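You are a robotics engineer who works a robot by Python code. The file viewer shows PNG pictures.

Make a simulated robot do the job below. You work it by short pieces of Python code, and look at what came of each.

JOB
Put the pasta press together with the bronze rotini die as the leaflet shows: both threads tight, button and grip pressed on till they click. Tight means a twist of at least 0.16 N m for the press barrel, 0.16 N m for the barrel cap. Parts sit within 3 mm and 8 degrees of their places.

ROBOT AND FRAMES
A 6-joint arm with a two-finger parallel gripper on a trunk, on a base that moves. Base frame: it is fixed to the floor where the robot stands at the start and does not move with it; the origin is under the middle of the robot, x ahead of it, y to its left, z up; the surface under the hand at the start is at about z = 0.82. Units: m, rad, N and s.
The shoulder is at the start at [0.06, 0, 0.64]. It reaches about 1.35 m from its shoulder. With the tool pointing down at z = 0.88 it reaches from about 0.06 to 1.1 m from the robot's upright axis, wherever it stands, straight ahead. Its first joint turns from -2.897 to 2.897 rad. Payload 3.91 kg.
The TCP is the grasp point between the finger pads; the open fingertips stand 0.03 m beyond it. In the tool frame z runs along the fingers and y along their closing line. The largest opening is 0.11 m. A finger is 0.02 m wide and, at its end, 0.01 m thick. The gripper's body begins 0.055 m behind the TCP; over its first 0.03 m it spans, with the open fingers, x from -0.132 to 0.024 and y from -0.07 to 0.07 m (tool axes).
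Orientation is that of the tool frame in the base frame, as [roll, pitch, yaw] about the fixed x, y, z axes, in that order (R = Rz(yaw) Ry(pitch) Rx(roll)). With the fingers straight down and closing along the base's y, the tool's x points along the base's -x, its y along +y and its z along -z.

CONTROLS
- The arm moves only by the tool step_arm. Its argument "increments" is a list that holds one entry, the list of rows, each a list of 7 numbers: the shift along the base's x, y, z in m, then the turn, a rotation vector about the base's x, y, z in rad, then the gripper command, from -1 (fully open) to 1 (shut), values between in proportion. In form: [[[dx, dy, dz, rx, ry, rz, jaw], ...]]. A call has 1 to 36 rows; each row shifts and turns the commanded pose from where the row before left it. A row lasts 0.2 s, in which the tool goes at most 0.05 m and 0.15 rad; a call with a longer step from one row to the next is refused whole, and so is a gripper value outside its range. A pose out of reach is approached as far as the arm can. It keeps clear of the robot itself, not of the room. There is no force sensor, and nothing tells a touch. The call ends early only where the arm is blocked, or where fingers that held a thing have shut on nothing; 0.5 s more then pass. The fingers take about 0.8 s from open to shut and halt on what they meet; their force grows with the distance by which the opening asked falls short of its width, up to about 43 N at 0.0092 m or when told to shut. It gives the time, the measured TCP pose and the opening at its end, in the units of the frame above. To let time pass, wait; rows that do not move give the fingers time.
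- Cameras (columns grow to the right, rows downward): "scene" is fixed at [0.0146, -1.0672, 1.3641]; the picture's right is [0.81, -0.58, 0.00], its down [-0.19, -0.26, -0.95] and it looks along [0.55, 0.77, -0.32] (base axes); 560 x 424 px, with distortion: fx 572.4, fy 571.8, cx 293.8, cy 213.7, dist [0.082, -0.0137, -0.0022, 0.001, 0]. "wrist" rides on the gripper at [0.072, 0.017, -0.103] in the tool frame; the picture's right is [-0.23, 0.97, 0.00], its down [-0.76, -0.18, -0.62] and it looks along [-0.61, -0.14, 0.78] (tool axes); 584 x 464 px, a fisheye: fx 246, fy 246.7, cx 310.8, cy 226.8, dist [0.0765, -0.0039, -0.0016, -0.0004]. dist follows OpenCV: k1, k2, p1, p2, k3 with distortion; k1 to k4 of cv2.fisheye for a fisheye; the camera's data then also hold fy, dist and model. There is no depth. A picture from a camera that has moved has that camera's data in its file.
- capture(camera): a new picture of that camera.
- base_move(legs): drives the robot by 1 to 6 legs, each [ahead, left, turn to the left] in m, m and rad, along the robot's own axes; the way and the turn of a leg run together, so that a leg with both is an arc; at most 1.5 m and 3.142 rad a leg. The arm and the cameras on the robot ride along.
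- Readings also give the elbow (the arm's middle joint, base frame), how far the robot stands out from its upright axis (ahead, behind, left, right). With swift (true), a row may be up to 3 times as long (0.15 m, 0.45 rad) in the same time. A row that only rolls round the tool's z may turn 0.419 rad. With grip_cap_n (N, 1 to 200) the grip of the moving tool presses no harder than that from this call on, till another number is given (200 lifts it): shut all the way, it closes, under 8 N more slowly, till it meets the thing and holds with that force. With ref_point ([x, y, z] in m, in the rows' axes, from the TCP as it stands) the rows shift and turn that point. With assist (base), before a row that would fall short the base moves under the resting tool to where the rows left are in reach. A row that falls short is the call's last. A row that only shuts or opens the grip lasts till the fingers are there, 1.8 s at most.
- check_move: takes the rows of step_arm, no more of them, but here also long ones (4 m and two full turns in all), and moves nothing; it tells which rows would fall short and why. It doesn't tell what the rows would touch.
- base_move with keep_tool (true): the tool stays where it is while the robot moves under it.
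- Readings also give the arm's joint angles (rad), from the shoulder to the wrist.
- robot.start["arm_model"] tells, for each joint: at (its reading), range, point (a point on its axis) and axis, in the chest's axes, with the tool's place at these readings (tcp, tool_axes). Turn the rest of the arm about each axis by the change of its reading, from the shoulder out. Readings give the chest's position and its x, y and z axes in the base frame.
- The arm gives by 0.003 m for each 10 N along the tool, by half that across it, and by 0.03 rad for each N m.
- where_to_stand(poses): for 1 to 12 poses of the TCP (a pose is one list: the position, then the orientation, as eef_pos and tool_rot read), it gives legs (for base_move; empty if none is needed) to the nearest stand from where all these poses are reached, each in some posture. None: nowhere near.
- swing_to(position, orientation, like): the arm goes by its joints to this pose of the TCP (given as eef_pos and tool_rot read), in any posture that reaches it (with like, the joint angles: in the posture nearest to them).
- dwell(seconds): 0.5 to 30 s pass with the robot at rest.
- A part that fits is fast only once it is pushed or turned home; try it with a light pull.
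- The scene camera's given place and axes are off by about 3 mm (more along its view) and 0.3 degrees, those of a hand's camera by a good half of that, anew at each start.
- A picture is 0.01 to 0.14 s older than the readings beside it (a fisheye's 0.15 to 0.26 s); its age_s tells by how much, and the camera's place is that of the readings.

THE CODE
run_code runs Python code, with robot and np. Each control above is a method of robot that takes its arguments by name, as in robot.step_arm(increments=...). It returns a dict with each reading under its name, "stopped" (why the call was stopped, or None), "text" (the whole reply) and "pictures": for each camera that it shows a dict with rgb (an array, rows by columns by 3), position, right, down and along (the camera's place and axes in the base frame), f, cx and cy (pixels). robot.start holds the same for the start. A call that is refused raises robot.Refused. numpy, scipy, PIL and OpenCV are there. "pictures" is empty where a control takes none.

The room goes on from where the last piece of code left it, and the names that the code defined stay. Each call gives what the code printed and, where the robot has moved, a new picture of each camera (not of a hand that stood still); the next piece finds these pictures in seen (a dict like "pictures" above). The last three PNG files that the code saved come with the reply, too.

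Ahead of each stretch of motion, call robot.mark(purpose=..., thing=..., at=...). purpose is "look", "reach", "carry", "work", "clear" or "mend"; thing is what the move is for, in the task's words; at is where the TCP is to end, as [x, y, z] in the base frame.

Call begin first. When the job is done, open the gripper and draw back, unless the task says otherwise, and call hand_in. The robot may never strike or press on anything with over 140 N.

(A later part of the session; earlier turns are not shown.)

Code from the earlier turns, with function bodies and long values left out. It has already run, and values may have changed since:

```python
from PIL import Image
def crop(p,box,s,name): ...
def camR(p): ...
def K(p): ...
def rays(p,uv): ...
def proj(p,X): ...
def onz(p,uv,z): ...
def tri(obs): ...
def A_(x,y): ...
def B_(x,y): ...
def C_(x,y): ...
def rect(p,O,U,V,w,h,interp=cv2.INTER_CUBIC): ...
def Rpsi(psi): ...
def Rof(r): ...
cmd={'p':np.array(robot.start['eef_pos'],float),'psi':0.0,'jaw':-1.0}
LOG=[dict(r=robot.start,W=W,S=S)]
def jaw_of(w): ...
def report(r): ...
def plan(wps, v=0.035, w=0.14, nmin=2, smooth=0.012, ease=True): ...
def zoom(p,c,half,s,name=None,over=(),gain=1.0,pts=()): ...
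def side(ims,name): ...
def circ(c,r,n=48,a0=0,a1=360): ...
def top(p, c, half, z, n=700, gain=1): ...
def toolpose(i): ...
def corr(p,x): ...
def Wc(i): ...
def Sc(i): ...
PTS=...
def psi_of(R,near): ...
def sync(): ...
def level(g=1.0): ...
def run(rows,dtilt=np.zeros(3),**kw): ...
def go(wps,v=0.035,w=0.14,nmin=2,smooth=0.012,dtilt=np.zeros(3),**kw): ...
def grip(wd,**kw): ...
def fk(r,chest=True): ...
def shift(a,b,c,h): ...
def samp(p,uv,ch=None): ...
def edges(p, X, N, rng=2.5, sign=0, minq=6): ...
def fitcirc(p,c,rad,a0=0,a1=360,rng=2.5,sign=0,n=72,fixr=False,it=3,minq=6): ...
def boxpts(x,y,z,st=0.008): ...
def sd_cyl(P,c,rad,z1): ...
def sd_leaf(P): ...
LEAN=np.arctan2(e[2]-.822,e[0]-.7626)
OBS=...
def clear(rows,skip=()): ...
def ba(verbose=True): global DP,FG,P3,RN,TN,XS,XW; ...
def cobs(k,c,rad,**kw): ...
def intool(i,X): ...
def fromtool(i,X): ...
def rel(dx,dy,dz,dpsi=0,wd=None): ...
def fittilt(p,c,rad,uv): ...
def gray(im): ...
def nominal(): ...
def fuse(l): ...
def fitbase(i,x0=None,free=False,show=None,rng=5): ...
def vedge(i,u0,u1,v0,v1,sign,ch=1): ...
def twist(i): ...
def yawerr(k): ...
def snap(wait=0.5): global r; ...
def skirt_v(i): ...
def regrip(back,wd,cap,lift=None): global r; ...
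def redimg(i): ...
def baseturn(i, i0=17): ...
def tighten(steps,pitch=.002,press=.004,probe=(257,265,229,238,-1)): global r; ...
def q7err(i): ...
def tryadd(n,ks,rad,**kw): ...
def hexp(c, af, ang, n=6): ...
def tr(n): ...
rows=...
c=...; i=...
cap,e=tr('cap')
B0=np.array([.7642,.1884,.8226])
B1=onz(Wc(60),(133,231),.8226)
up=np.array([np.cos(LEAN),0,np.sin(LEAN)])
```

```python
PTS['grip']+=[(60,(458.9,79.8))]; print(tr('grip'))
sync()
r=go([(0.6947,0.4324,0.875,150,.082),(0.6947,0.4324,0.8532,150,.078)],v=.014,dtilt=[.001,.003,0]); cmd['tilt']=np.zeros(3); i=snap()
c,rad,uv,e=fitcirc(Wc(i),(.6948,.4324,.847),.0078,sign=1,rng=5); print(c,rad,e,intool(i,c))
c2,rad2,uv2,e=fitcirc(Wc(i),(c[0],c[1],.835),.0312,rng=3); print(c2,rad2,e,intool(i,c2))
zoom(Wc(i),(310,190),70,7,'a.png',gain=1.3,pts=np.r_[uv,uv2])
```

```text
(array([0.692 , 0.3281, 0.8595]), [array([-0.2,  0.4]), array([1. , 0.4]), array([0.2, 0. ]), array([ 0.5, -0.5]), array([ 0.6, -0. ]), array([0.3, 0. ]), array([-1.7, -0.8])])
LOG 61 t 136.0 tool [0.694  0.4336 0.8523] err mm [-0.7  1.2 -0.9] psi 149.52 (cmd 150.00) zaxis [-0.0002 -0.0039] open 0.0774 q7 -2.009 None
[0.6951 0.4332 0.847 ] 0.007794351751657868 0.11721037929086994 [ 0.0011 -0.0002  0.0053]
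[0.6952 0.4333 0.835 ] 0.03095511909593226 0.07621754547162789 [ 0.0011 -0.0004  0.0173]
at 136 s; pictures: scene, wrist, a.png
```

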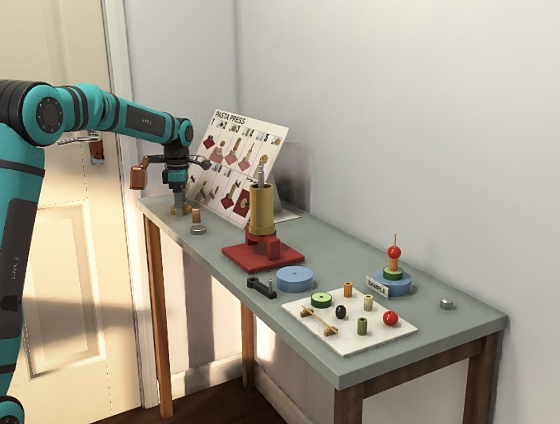

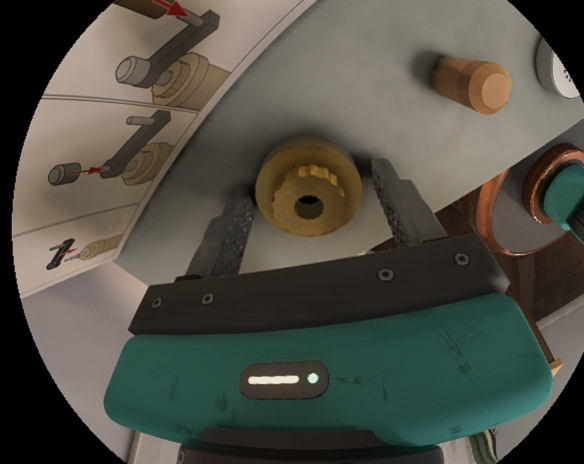

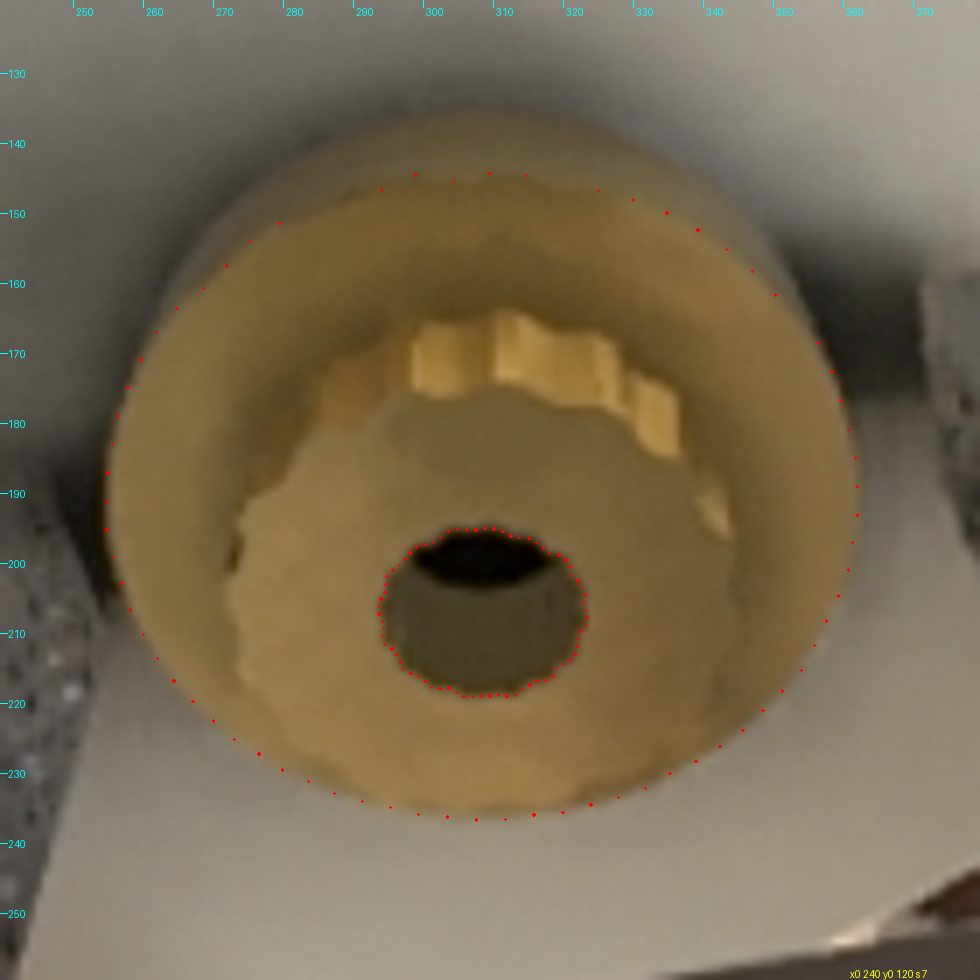

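```python
sync()
r=run([[.0009,-.0003,0,0,0,0,jaw_of(.072)],[0,0,0,0,0,0,jaw_of(.069)],[0,0,0,0,0,0,1]],grip_cap_n=200); i=snap(0)
c,rad,uv,e=fitcirc(Wc(i),fromtool(i,(0,0,.0053)),.0078,sign=1,rng=4); print(rad,e,intool(i,c))
assert .056<r['opening']<.066
rows=plan([(0.695,0.43,0.89,150),(0.696,0.30,1.04,154),(0.699,0.08,1.125,161),(0.6997,0.0008,1.12,164),(0.6997,0.0008,1.103,164)],v=.032,smooth=.015)
if clear(rows,skip=['cap'])>0.004:
    robot.mark(purpose='carry',thing='barrel cap',at=[0.700,0.0,1.028])
    r=run(rows); i=snap(); del OBS['cap']
    c,rad,uv,e=fitcirc(Wc(i),fromtool(i,(0,0,.0053)),.0078,rng=4); print(c,rad,e,intool(i,c))
    c2,rad2,uv2,e=fitcirc(Wc(i),(.7,.0004,1.001),.0228,a0=-90,a1=30,sign=1,fixr=True); print('barrel',c2,e); fitbase(i)
    side([zoom(Wc(i),(310,170),70,7,gain=1.3,pts=np.r_[uv,uv2]),zoom(Sc(i),(260,165),30,10,gain=1.3)],'a.png')
```

```text
LOG 62 t 137.5 tool [0.695  0.4332 0.8524] err mm [ 0.1 -0.1  0.1] psi 149.64 (cmd 149.52) zaxis [0.0017 0.0003] open 0.0618 q7 -2.012 None
0.007818507633432562 0.11120789952398946 [0.0005 0.0001 0.0053]
20 rows; clearances {'rod': (0.012, 'fing', 19)}
LOG 63 t 143.2 tool [ 0.6997 -0.0006  1.1049] err mm [ 0.  -1.4  1.9] psi 164.09 (cmd 164.00) zaxis [-0.0005  0.005 ] open 0.0618 q7 -2.868 None
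[ 0.7002 -0.0008  1.0996] 0.007916553042881401 0.10971403424168014 [0.0005 0.0001 0.0053]
barrel [ 0.7006 -0.0005  1.001 ] 0.25576356320205357
base 63 [0.6989 0.0015] yaw -4.82 half 0.0751 [28 18 13 40] e 0.14
at 143 s; pictures: scene, wrist, a.png
```

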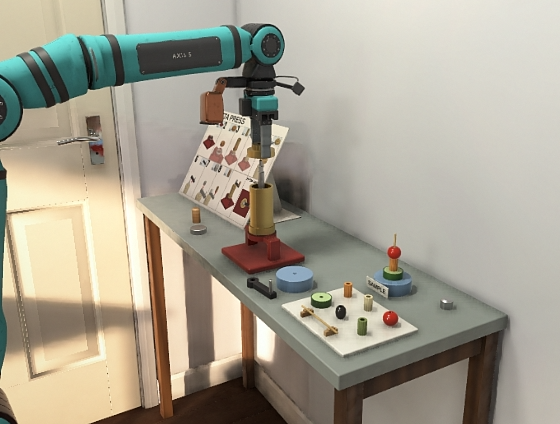

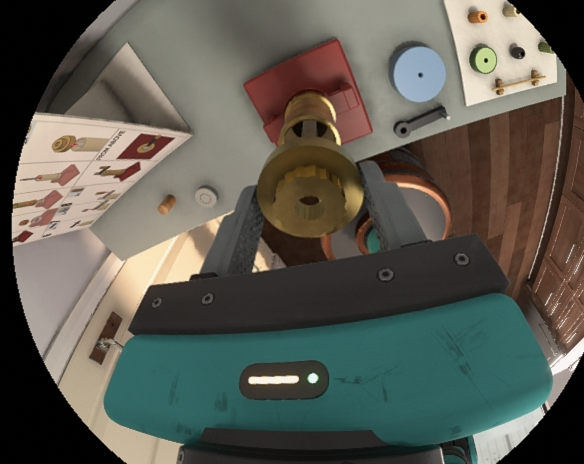

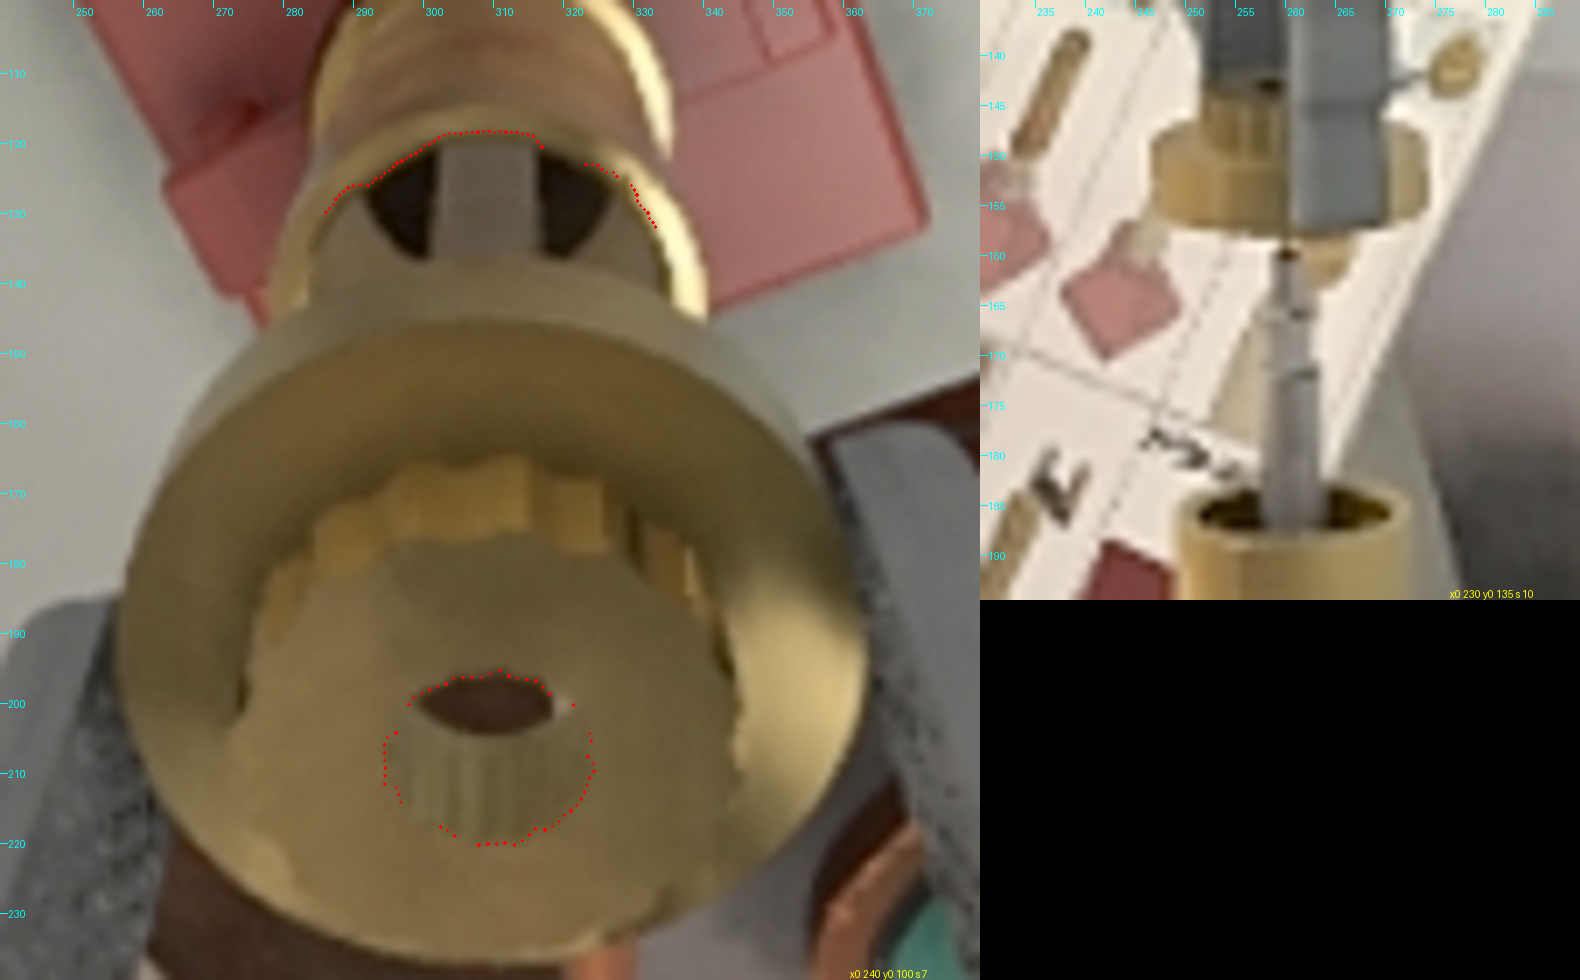

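```python
sync()
r=go([rel(-.0004,.001,-.012),(cmd['p'][0]-.0004,cmd['p'][1]+.001,1.060,164.1)],v=0.009,smooth=.004); i=snap()
side([zoom(Wc(i),(310,170),70,7,gain=1.3,over=[circ(fromtool(i,(.0005,.0001,0))*[1,1,0]+[0,0,1.0605],.003,16)]),zoom(Sc(i),(260,170),30,10,gain=1.3)],'a.png')
```

```text
LOG 64 t 145.3 tool [0.6983 0.0001 1.0595] err mm [-1.  -0.4 -0.5] psi 164.13 (cmd 164.10) zaxis [-0.0003  0.005 ] open 0.0618 q7 -2.866 None
at 145 s; pictures: scene, wrist, a.png
```

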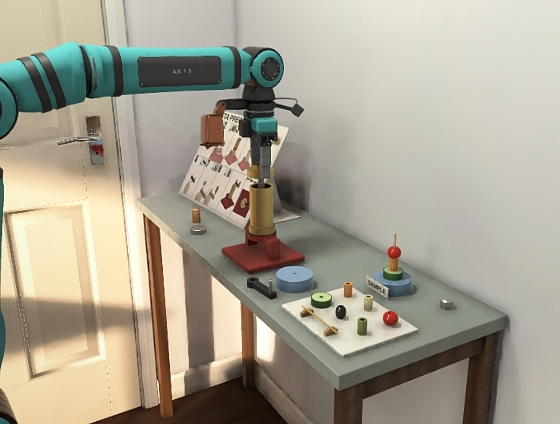

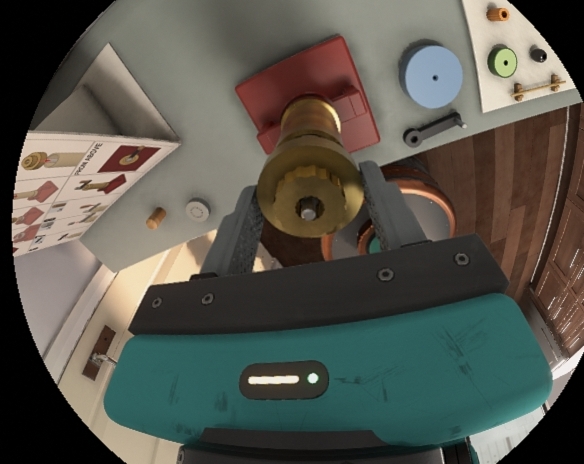

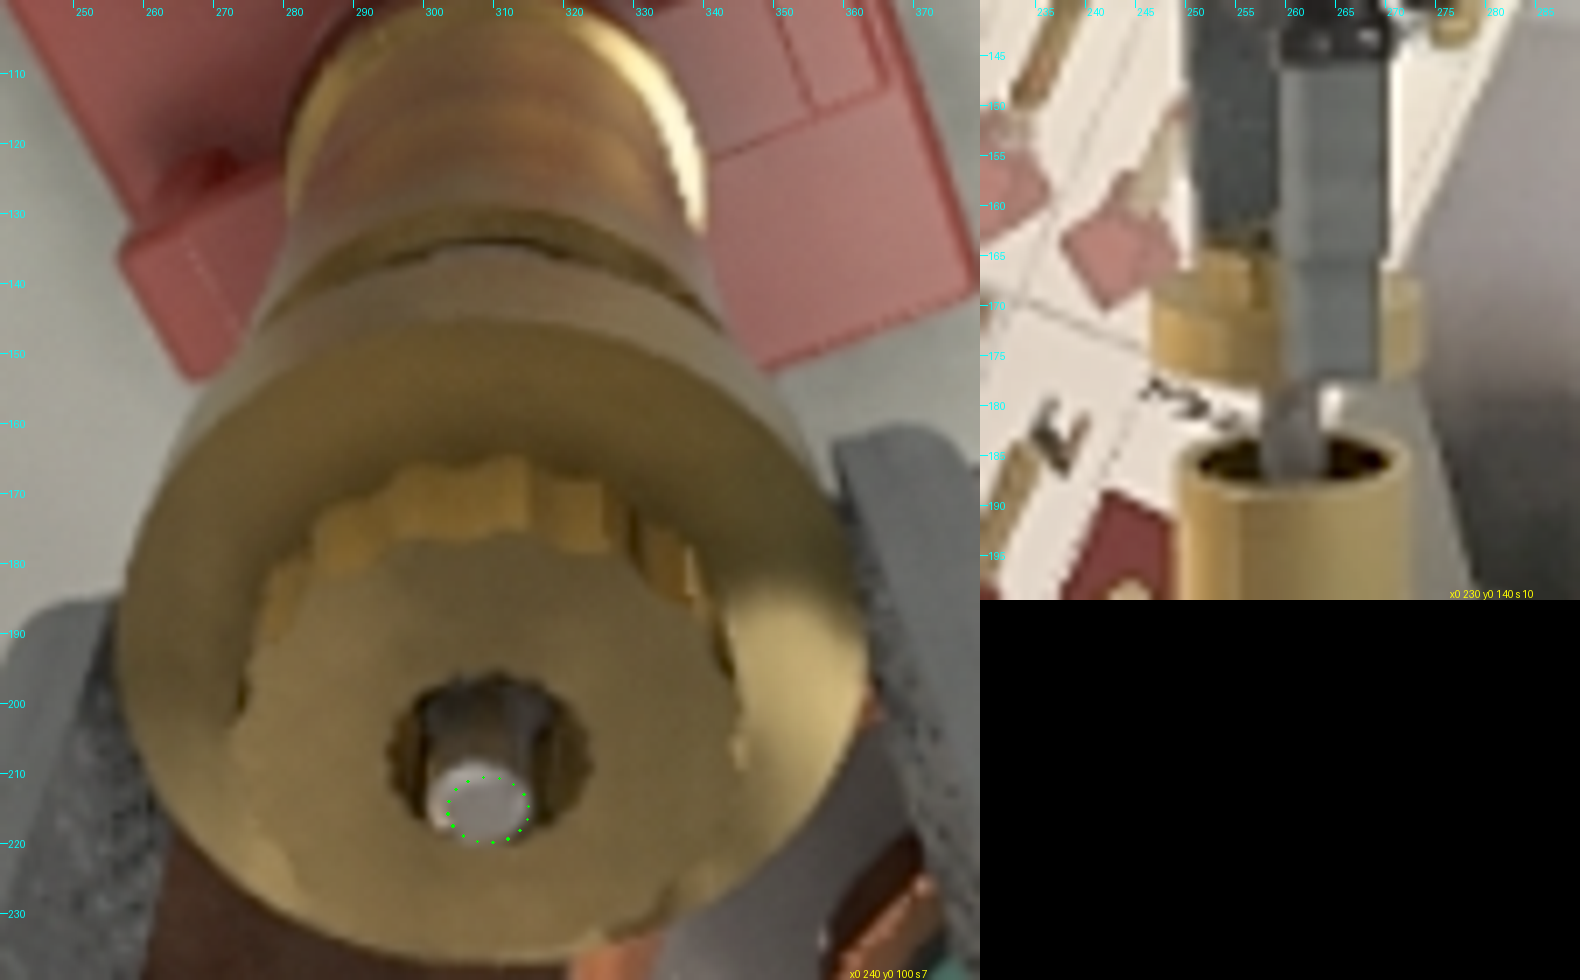

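```python
sync()
r=go([rel(.0009,.0003,-.003),rel(.0009,.0003,-.012)],v=0.004,smooth=.002,dtilt=[-.002,0,0]); i=snap(0)
if toolpose(i)[0][2]-cmd['p'][2]<.003:
    r=go([(cmd['p'][0],cmd['p'][1],1.0262,164.1)],v=0.005); i=snap()
side([zoom(Wc(i),(310,170),70,7,gain=1.3),zoom(Sc(i),(260,180),25,12,gain=1.3)],'a.png')
c,rad,uv,e=fitcirc(Wc(i),fromtool(i,(0.0005,0,.0173)),.031,rng=3); print(c,rad,e,intool(i,c)); fitbase(i)
```

```text
LOG 65 t 146.7 tool [0.7002 0.0009 1.0465] err mm [ 1.   0.6 -1. ] psi 164.11 (cmd 164.13) zaxis [-0.0008  0.0052] open 0.0618 q7 -2.866 None
LOG 66 t 148.6 tool [ 0.6995 -0.0003  1.0301] err mm [ 0.3 -0.6  3.9] psi 164.08 (cmd 164.10) zaxis [-0.0004  0.0023] open 0.0618 q7 -2.866 None
[ 0.6999 -0.0005  1.0128] 0.031000018083947905 0.08704424272476877 [0.0005 0.0001 0.0173]
base 66 [0.6982 0.0006] yaw -4.70 half 0.0753 [36 18 11 40] e 0.12
at 149 s; pictures: scene, wrist, a.png
```

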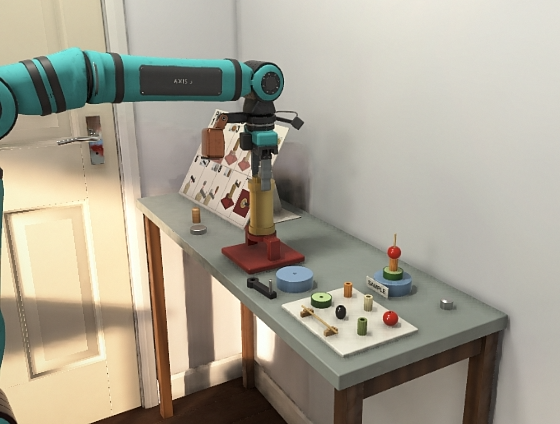

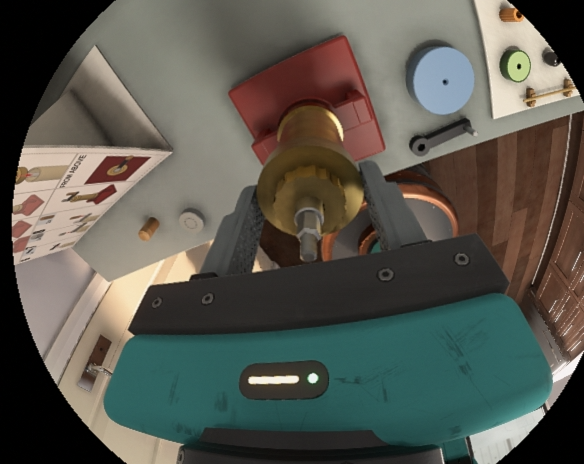

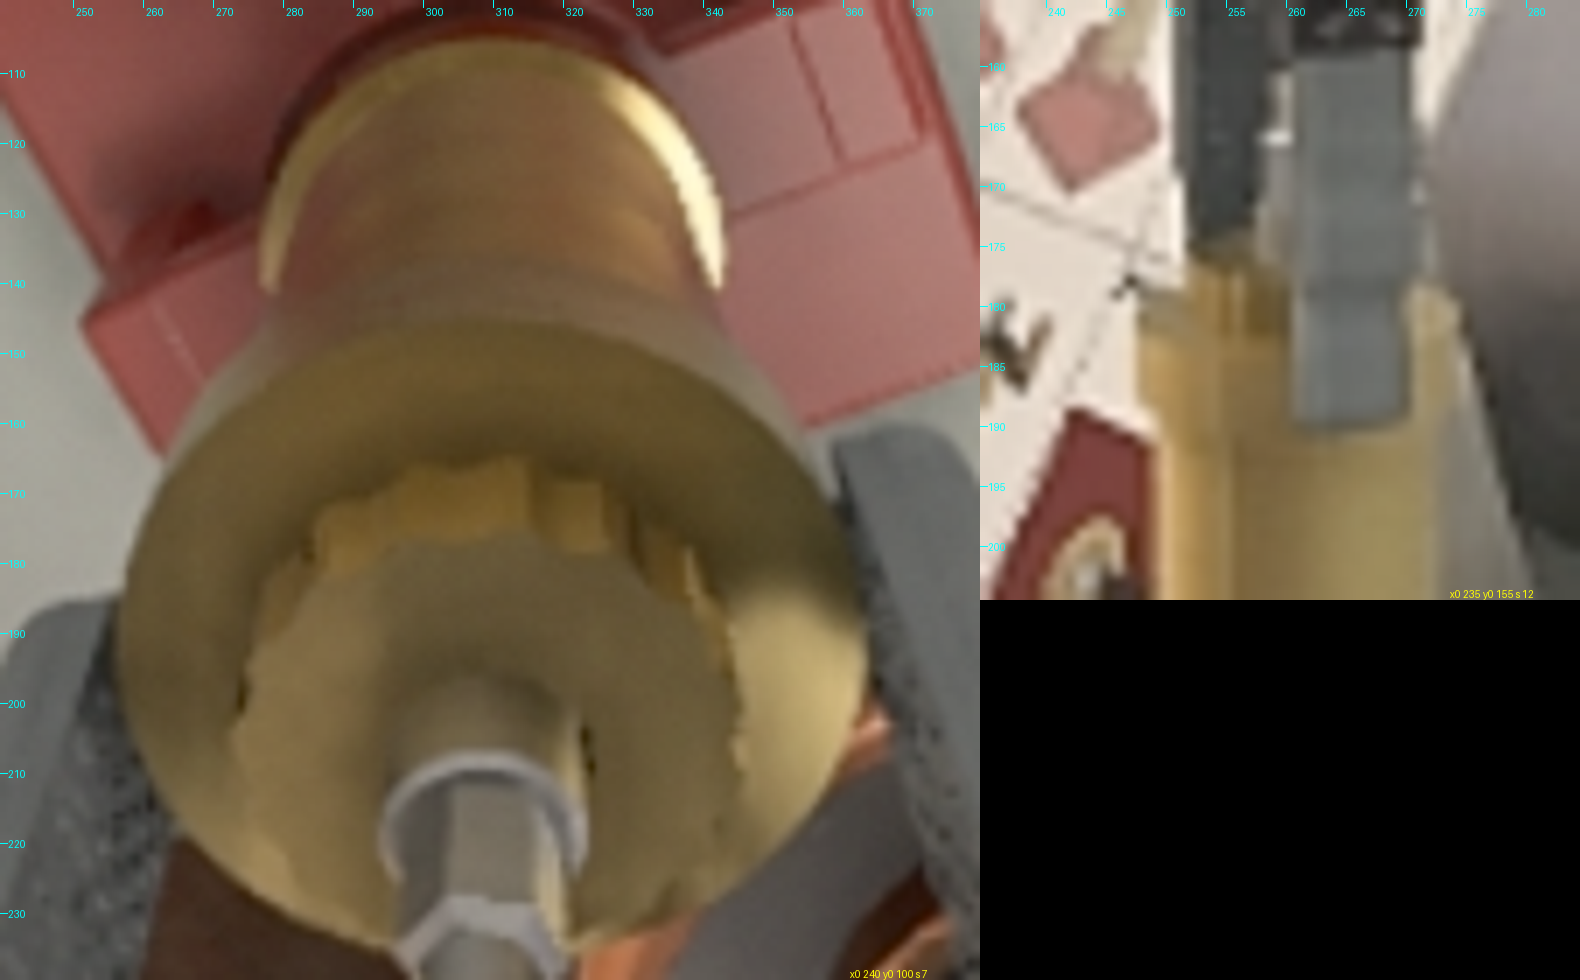

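```python
robot.mark(purpose='work',thing='barrel cap',at=[0.700,0.0,1.024])
HELD=((0.0005,0,.0173),.031)
def capz(i):
    # height of the cap's rim top from its apparent size and from its place on the axis
    c,rad,uv,e=fitcirc(Wc(i),fromtool(i,HELD[0]),.031,rng=4); o=Wc(i)['position']
    return round(o[2]-(o[2]-c[2])*.031/rad,4), intool(i,c)
def tighten(steps,pitch=.002,press=.004,lim=.35,**kw):
    global r
    i=len(LOG)-1
    for n,step in enumerate(steps):
        if np.degrees(cmd['psi'])-step<-166.5: break
        r=run(plan([rel(0,0,-pitch*step/360-(press if n==0 else 0),-step)],w=0.145,ease=step>50),**kw); i=snap(0)
        try: sh=baseturn(i)
        except Exception: sh=9
        try: print('  cap z',*capz(i),end='')
        except Exception: pass
        tw=(2*twist(i)+q7err(i))/3
        print('  base turn %.2f twist %.2f'%(sh,tw))
        if r['stopped'] or tw>lim or abs(sh)>.8: return i,True
    return i,False
i,hit=tighten([200,129],press=0,grip_cap_n=28); print(hit)
side([zoom(Wc(i),(310,190),70,7,gain=1.3),zoom(Sc(i),(260,180),25,12,gain=1.3)],'a.png')
```

```text
LOG 67 t 154.3 tool [ 0.6997 -0.0003  1.0291] err mm [ 0.5 -0.6  4. ] psi -35.66 (cmd -35.90) zaxis [-0.0015 -0.0042] open 0.0619 q7 0.623 None
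  cap z 1.0115 [0.0006 0.0001 0.0173]  base turn -0.19 twist 0.27
LOG 68 t 158.3 tool [ 0.7    -0.0004  1.0283] err mm [ 0.7 -0.7  4. ] psi -164.75 (cmd -164.90) zaxis [-0.0018  0.0022] open 0.0619 q7 2.875 None
  cap z 1.011 [0.0005 0.0001 0.0173]  base turn -0.13 twist 0.16
False
at 158 s; pictures: scene, wrist, a.png
```

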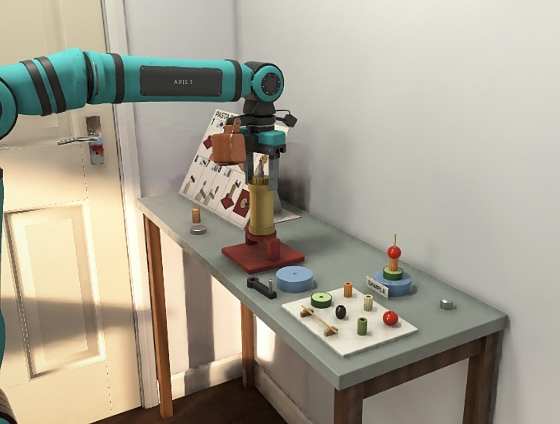

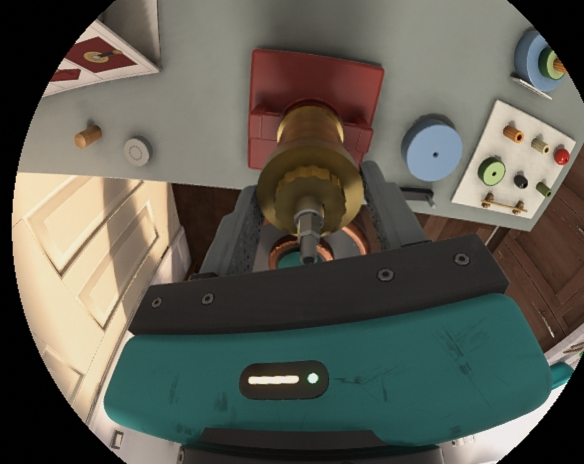

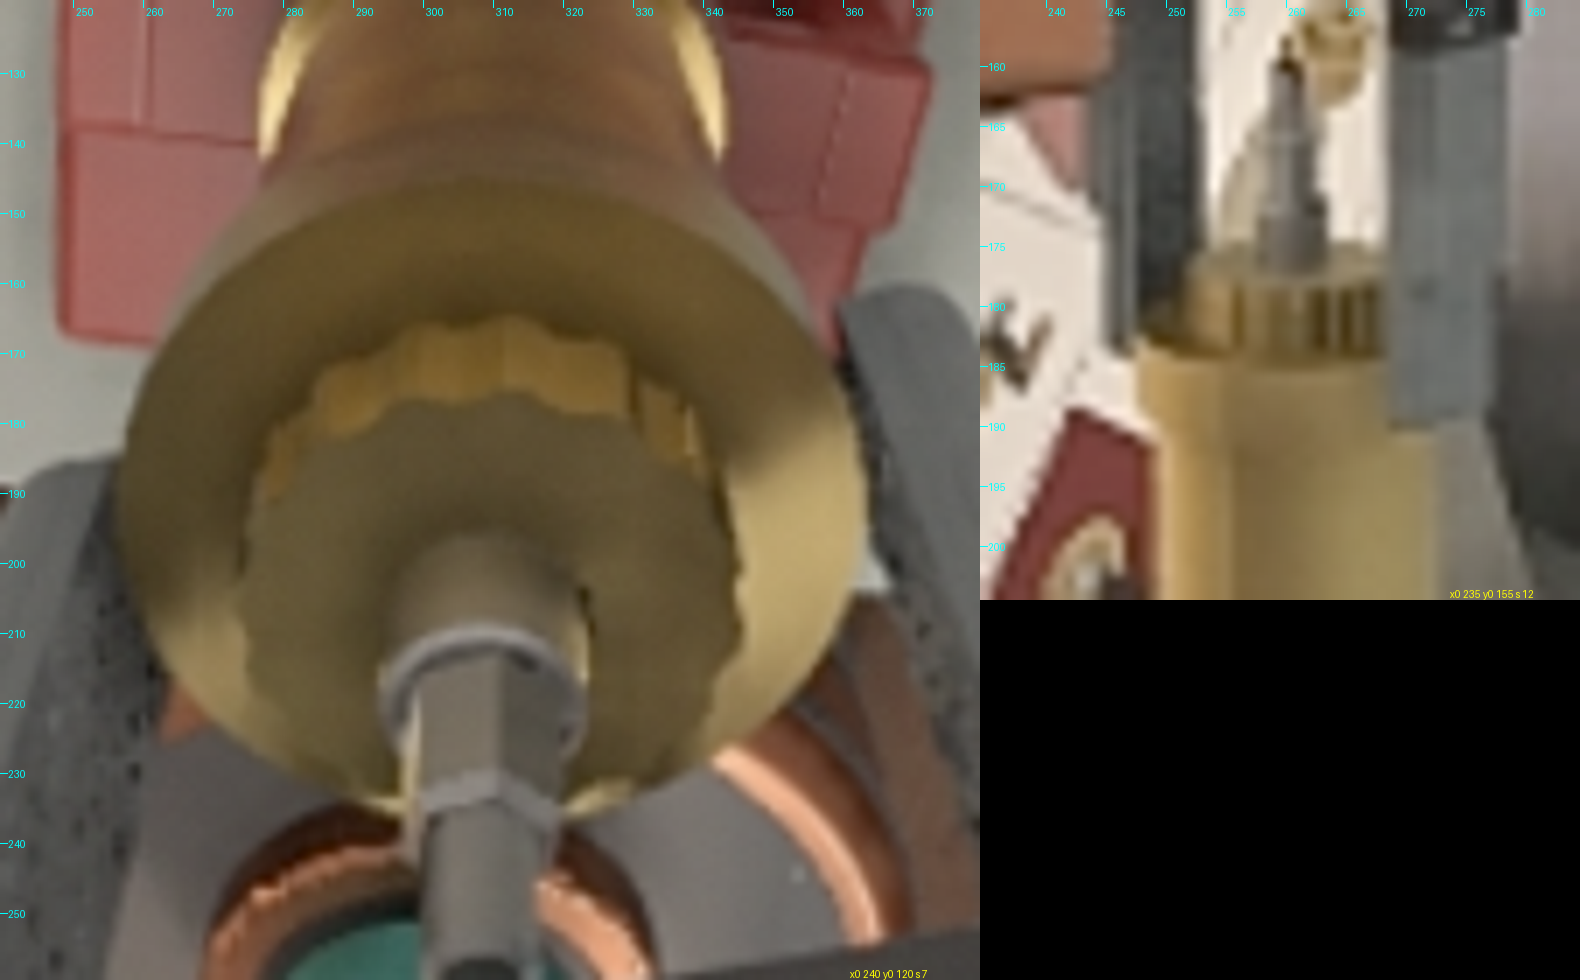

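```python
regrip(330,.062,25,lift=.004); cmd['tilt']=np.zeros(3)
i,hit=tighten([110,80,70,70],press=.003,lim=.4); print(hit)
side([zoom(Wc(i),(310,190),70,7,gain=1.3),zoom(Sc(i),(260,180),25,12,gain=1.3)],'a.png')
```

```text
LOG 69 t 168.1 tool [ 0.6995 -0.0007  1.0296] err mm [ 0.3 -1.   4.8] psi 55.51 (cmd 55.10) zaxis [ 0.0009 -0.0035] open 0.062 q7 -0.967 None
  cap z 1.0108 [0.001  0.0003 0.0173]  base turn -0.15 twist 0.42
True
at 168 s; pictures: scene, wrist, a.png
```

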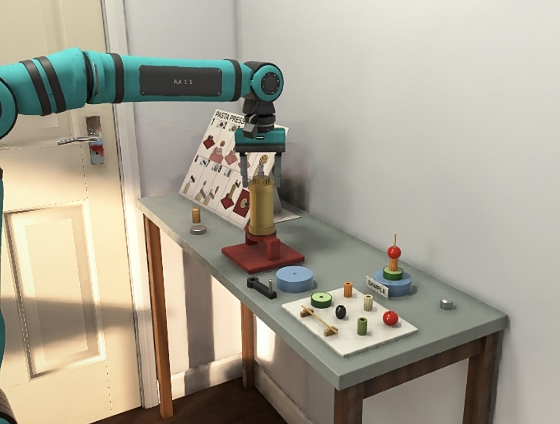

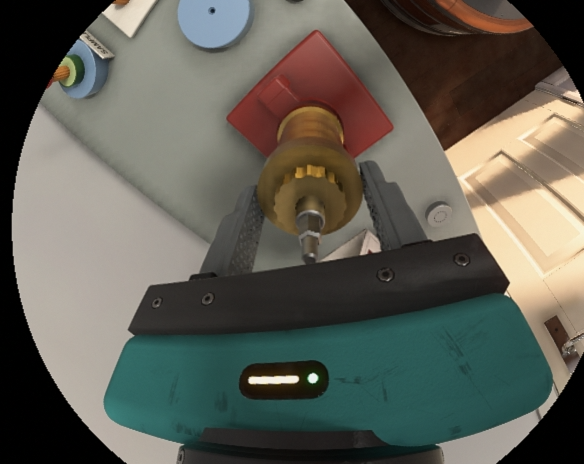

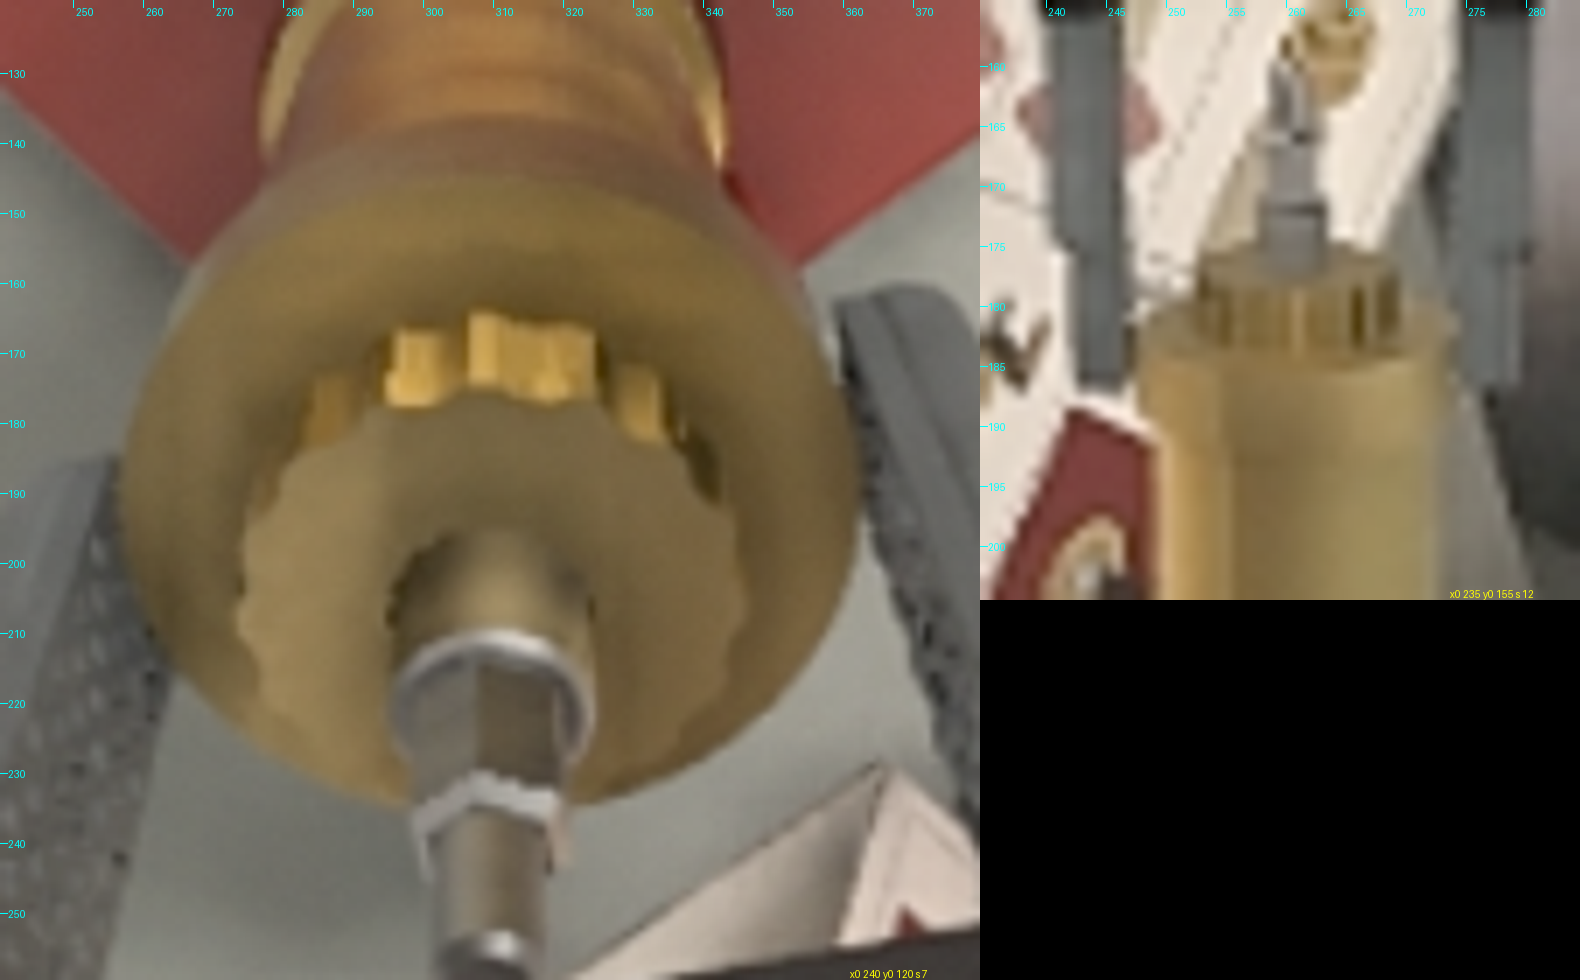

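```python
i,hit=tighten([20,20,25],press=0,lim=.8); print(hit)
```

```text
LOG 70 t 169.0 tool [ 0.6997 -0.0001  1.0292] err mm [ 0.5 -0.5  4.5] psi 35.35 (cmd 35.10) zaxis [ 0.0027 -0.0002] open 0.062 q7 -0.618 None
  cap z 1.0106 [0.0009 0.0003 0.0173]  base turn -0.15 twist 0.27
LOG 71 t 170.1 tool [ 0.6996 -0.0005  1.0291] err mm [ 0.4 -0.8  4.5] psi 15.34 (cmd 15.10) zaxis [ 0.0019 -0.0015] open 0.062 q7 -0.267 None
  cap z 1.0102 [0.001  0.0003 0.0173]  base turn -0.18 twist 0.22
LOG 72 t 171.2 tool [0.6997 0.0004 1.0289] err mm [0.5 0.  4.5] psi -9.58 (cmd -9.90) zaxis [ 0.0006 -0.0033] open 0.062 q7 0.169 None
  cap z 1.01 [0.0009 0.0002 0.0173]  base turn -0.19 twist 0.32
False
at 171 s; pictures: scene, wrist
```

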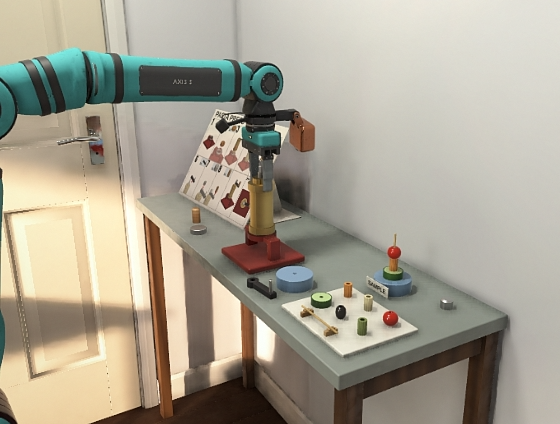

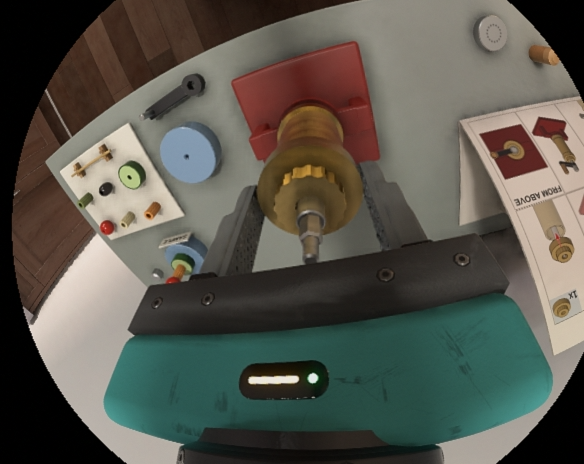

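```python
i,hit=tighten([55,50,50],press=0,lim=.5); print(hit)
if not hit:
    regrip(330,.062,25,lift=.003)
    i,hit=tighten([45,45,45,45,45,35,35,35],press=.0035,lim=.5); print(hit)
side([zoom(Wc(i),(310,190),70,7,gain=1.3),zoom(Sc(i),(260,180),25,12,gain=1.3)],'a.png')
```

```text
LOG 73 t 173.4 tool [0.6994 0.0007 1.0281] err mm [0.2 0.3 4. ] psi -64.65 (cmd -64.90) zaxis [ 0.0011 -0.0029] open 0.062 q7 1.129 None
  cap z 1.0092 [0.001  0.0003 0.0173]  base turn -0.16 twist 0.27
LOG 74 t 175.2 tool [0.6996 0.0004 1.0271] err mm [0.4 0.1 3.3] psi -114.81 (cmd -114.90) zaxis [-0.0013 -0.003 ] open 0.062 q7 2.005 None
  cap z 1.0084 [0.0009 0.0002 0.0173]  base turn -0.03 twist 0.11
LOG 75 t 177.0 tool [ 0.7005 -0.0002  1.0278] err mm [ 1.3 -0.6  4.3] psi -164.60 (cmd -164.90) zaxis [-0.0025 -0.0015] open 0.062 q7 2.875 None
  cap z 1.0092 [0.0009 0.0004 0.0173]  base turn -0.05 twist 0.29
False
LOG 76 t 184.7 tool [ 0.7004 -0.0001  1.0294] err mm [ 1.2 -0.5  6.6] psi 119.94 (cmd 120.10) zaxis [-0.0011 -0.0003] open 0.0619 q7 -2.093 None
  cap z 1.0093 [0.0016 0.0005 0.0173]  base turn -0.03 twist -0.17
LOG 77 t 186.5 tool [ 0.6998 -0.0004  1.0288] err mm [ 0.6 -0.8  6.2] psi 75.15 (cmd 75.10) zaxis [-0.001  -0.0015] open 0.0619 q7 -1.311 None
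  cap z 1.0087 [0.0017 0.0005 0.0173]  base turn -0.02 twist 0.08
LOG 78 t 188.1 tool [0.6995 0.0005 1.0295] err mm [0.3 0.1 7.2] psi 30.23 (cmd 30.10) zaxis [-0.0019 -0.0013] open 0.0619 q7 -0.527 None
  cap z 1.0096 [0.0017 0.0005 0.0173]  base turn -0.13 twist 0.12
LOG 79 t 189.7 tool [0.6995 0.0005 1.0288] err mm [0.3 0.2 6.8] psi -14.86 (cmd -14.90) zaxis [-0.0023  0.0002] open 0.0619 q7 0.258 None
  cap z 1.0089 [0.0017 0.0004 0.0173]  base turn -0.10 twist 0.06
LOG 80 t 191.3 tool [0.6996 0.0009 1.0285] err mm [0.4 0.6 6.7] psi -59.94 (cmd -59.90) zaxis [0.0001 0.0012] open 0.0619 q7 1.045 None
  cap z 1.0084 [0.0017 0.0005 0.0173]  base turn -0.18 twist -0.02
LOG 81 t 192.7 tool [0.6991 0.0009 1.028 ] err mm [-0.1  0.5  6.5] psi -94.94 (cmd -94.90) zaxis [0.0008 0.0023] open 0.0619 q7 1.656 None
  cap z 1.008 [0.0016 0.0004 0.0173]  base turn -0.18 twist -0.02
LOG 82 t 194.1 tool [0.6992 0.0004 1.0274] err mm [-0.1  0.   6. ] psi -129.96 (cmd -129.90) zaxis [0.0012 0.0009] open 0.0619 q7 2.269 None
  cap z 1.0075 [0.0016 0.0004 0.0173]  base turn -0.14 twist -0.07
LOG 83 t 195.5 tool [ 0.6998 -0.      1.0274] err mm [ 0.6 -0.4  6.2] psi -164.94 (cmd -164.90) zaxis [ 0.0033 -0.0003] open 0.0619 q7 2.878 None
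  cap z 1.0076 [0.0016 0.0005 0.0173]  base turn -0.09 twist -0.02
False
at 195 s; pictures: scene, wrist, a.png
```

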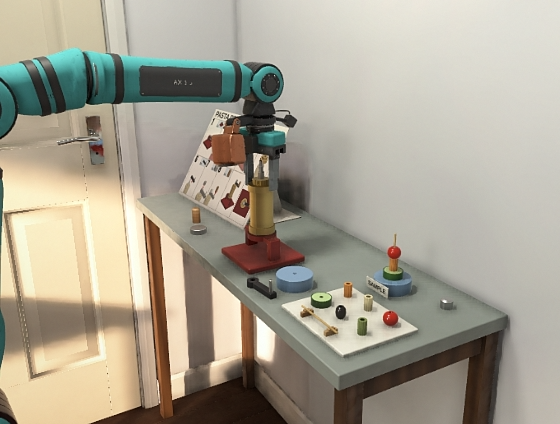

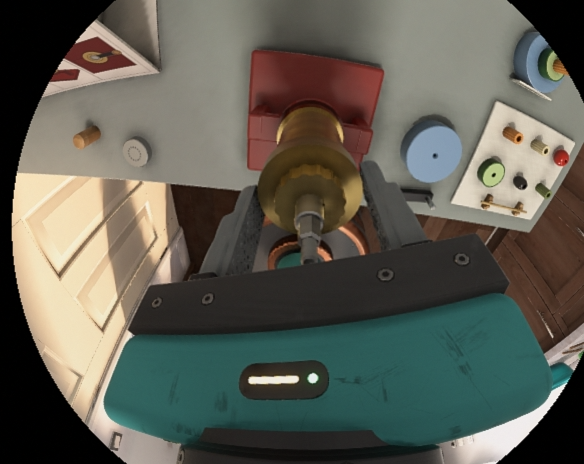

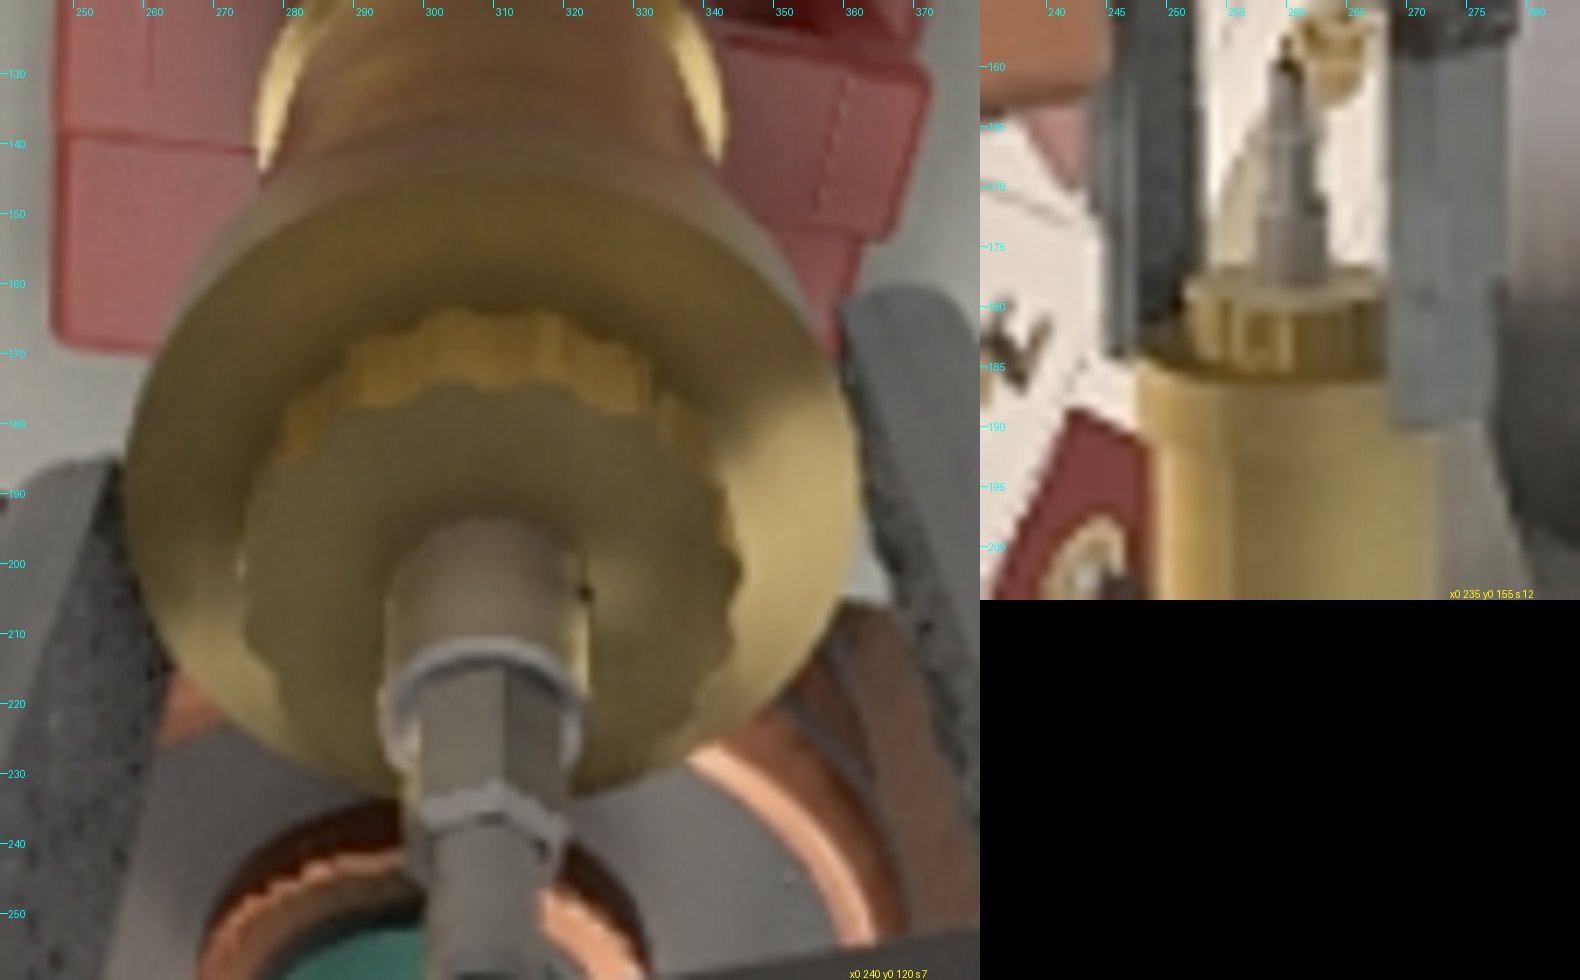

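```python
regrip(190,.062,25,lift=.0035)
i,hit=tighten([45,30,15,10,8,8,8,8,8,10,10,10,10,10],press=.004,lim=.85); print(hit)
i=snap(); print(twist(i),q7err(i),baseturn(i))
side([zoom(Wc(i),(310,190),70,7,gain=1.3),zoom(Sc(i),(260,200),45,8,gain=1.3)],'a.png')
```

```text
LOG 84 t 202.0 tool [ 0.7002 -0.0008  1.0283] err mm [ 0.9 -1.1  7.8] psi -19.88 (cmd -19.90) zaxis [ 0.0073 -0.0019] open 0.0616 q7 0.347 None
  cap z 1.0101 [0.0022 0.0007 0.0173]  base turn -0.09 twist 0.02
LOG 85 t 203.3 tool [ 0.7    -0.0003  1.0287] err mm [ 0.8 -0.6  8.4] psi -49.68 (cmd -49.90) zaxis [ 0.0026 -0.0007] open 0.0616 q7 0.866 None
  cap z 1.0104 [0.0024 0.0003 0.0173]  base turn -0.09 twist 0.24
LOG 86 t 204.1 tool [ 0.6999 -0.0004  1.028 ] err mm [ 0.7 -0.7  7.8] psi -64.36 (cmd -64.90) zaxis [ 0.0019 -0.0032] open 0.0616 q7 1.124 None
  cap z 1.0066 [0.0032 0.0006 0.0173]  base turn -0.04 twist 0.52
LOG 87 t 205.0 tool [0.7003 0.0011 1.0266] err mm [1.1 0.7 6.4] psi -73.91 (cmd -74.90) zaxis [ 0.0028 -0.0046] open 0.0623 q7 1.293 None
  cap z 1.0066 [0.0014 0.0005 0.0173]  base turn -0.14 twist 0.99
True
LOG 88 t 205.5 tool [0.7003 0.0011 1.0266] err mm [1.1 0.7 6.4] psi -73.92 (cmd -74.90) zaxis [ 0.0028 -0.0046] open 0.0623 q7 1.293 None
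0.9804179831832639 0.9884444281236853 -0.09
at 206 s; pictures: scene, wrist, a.png
```

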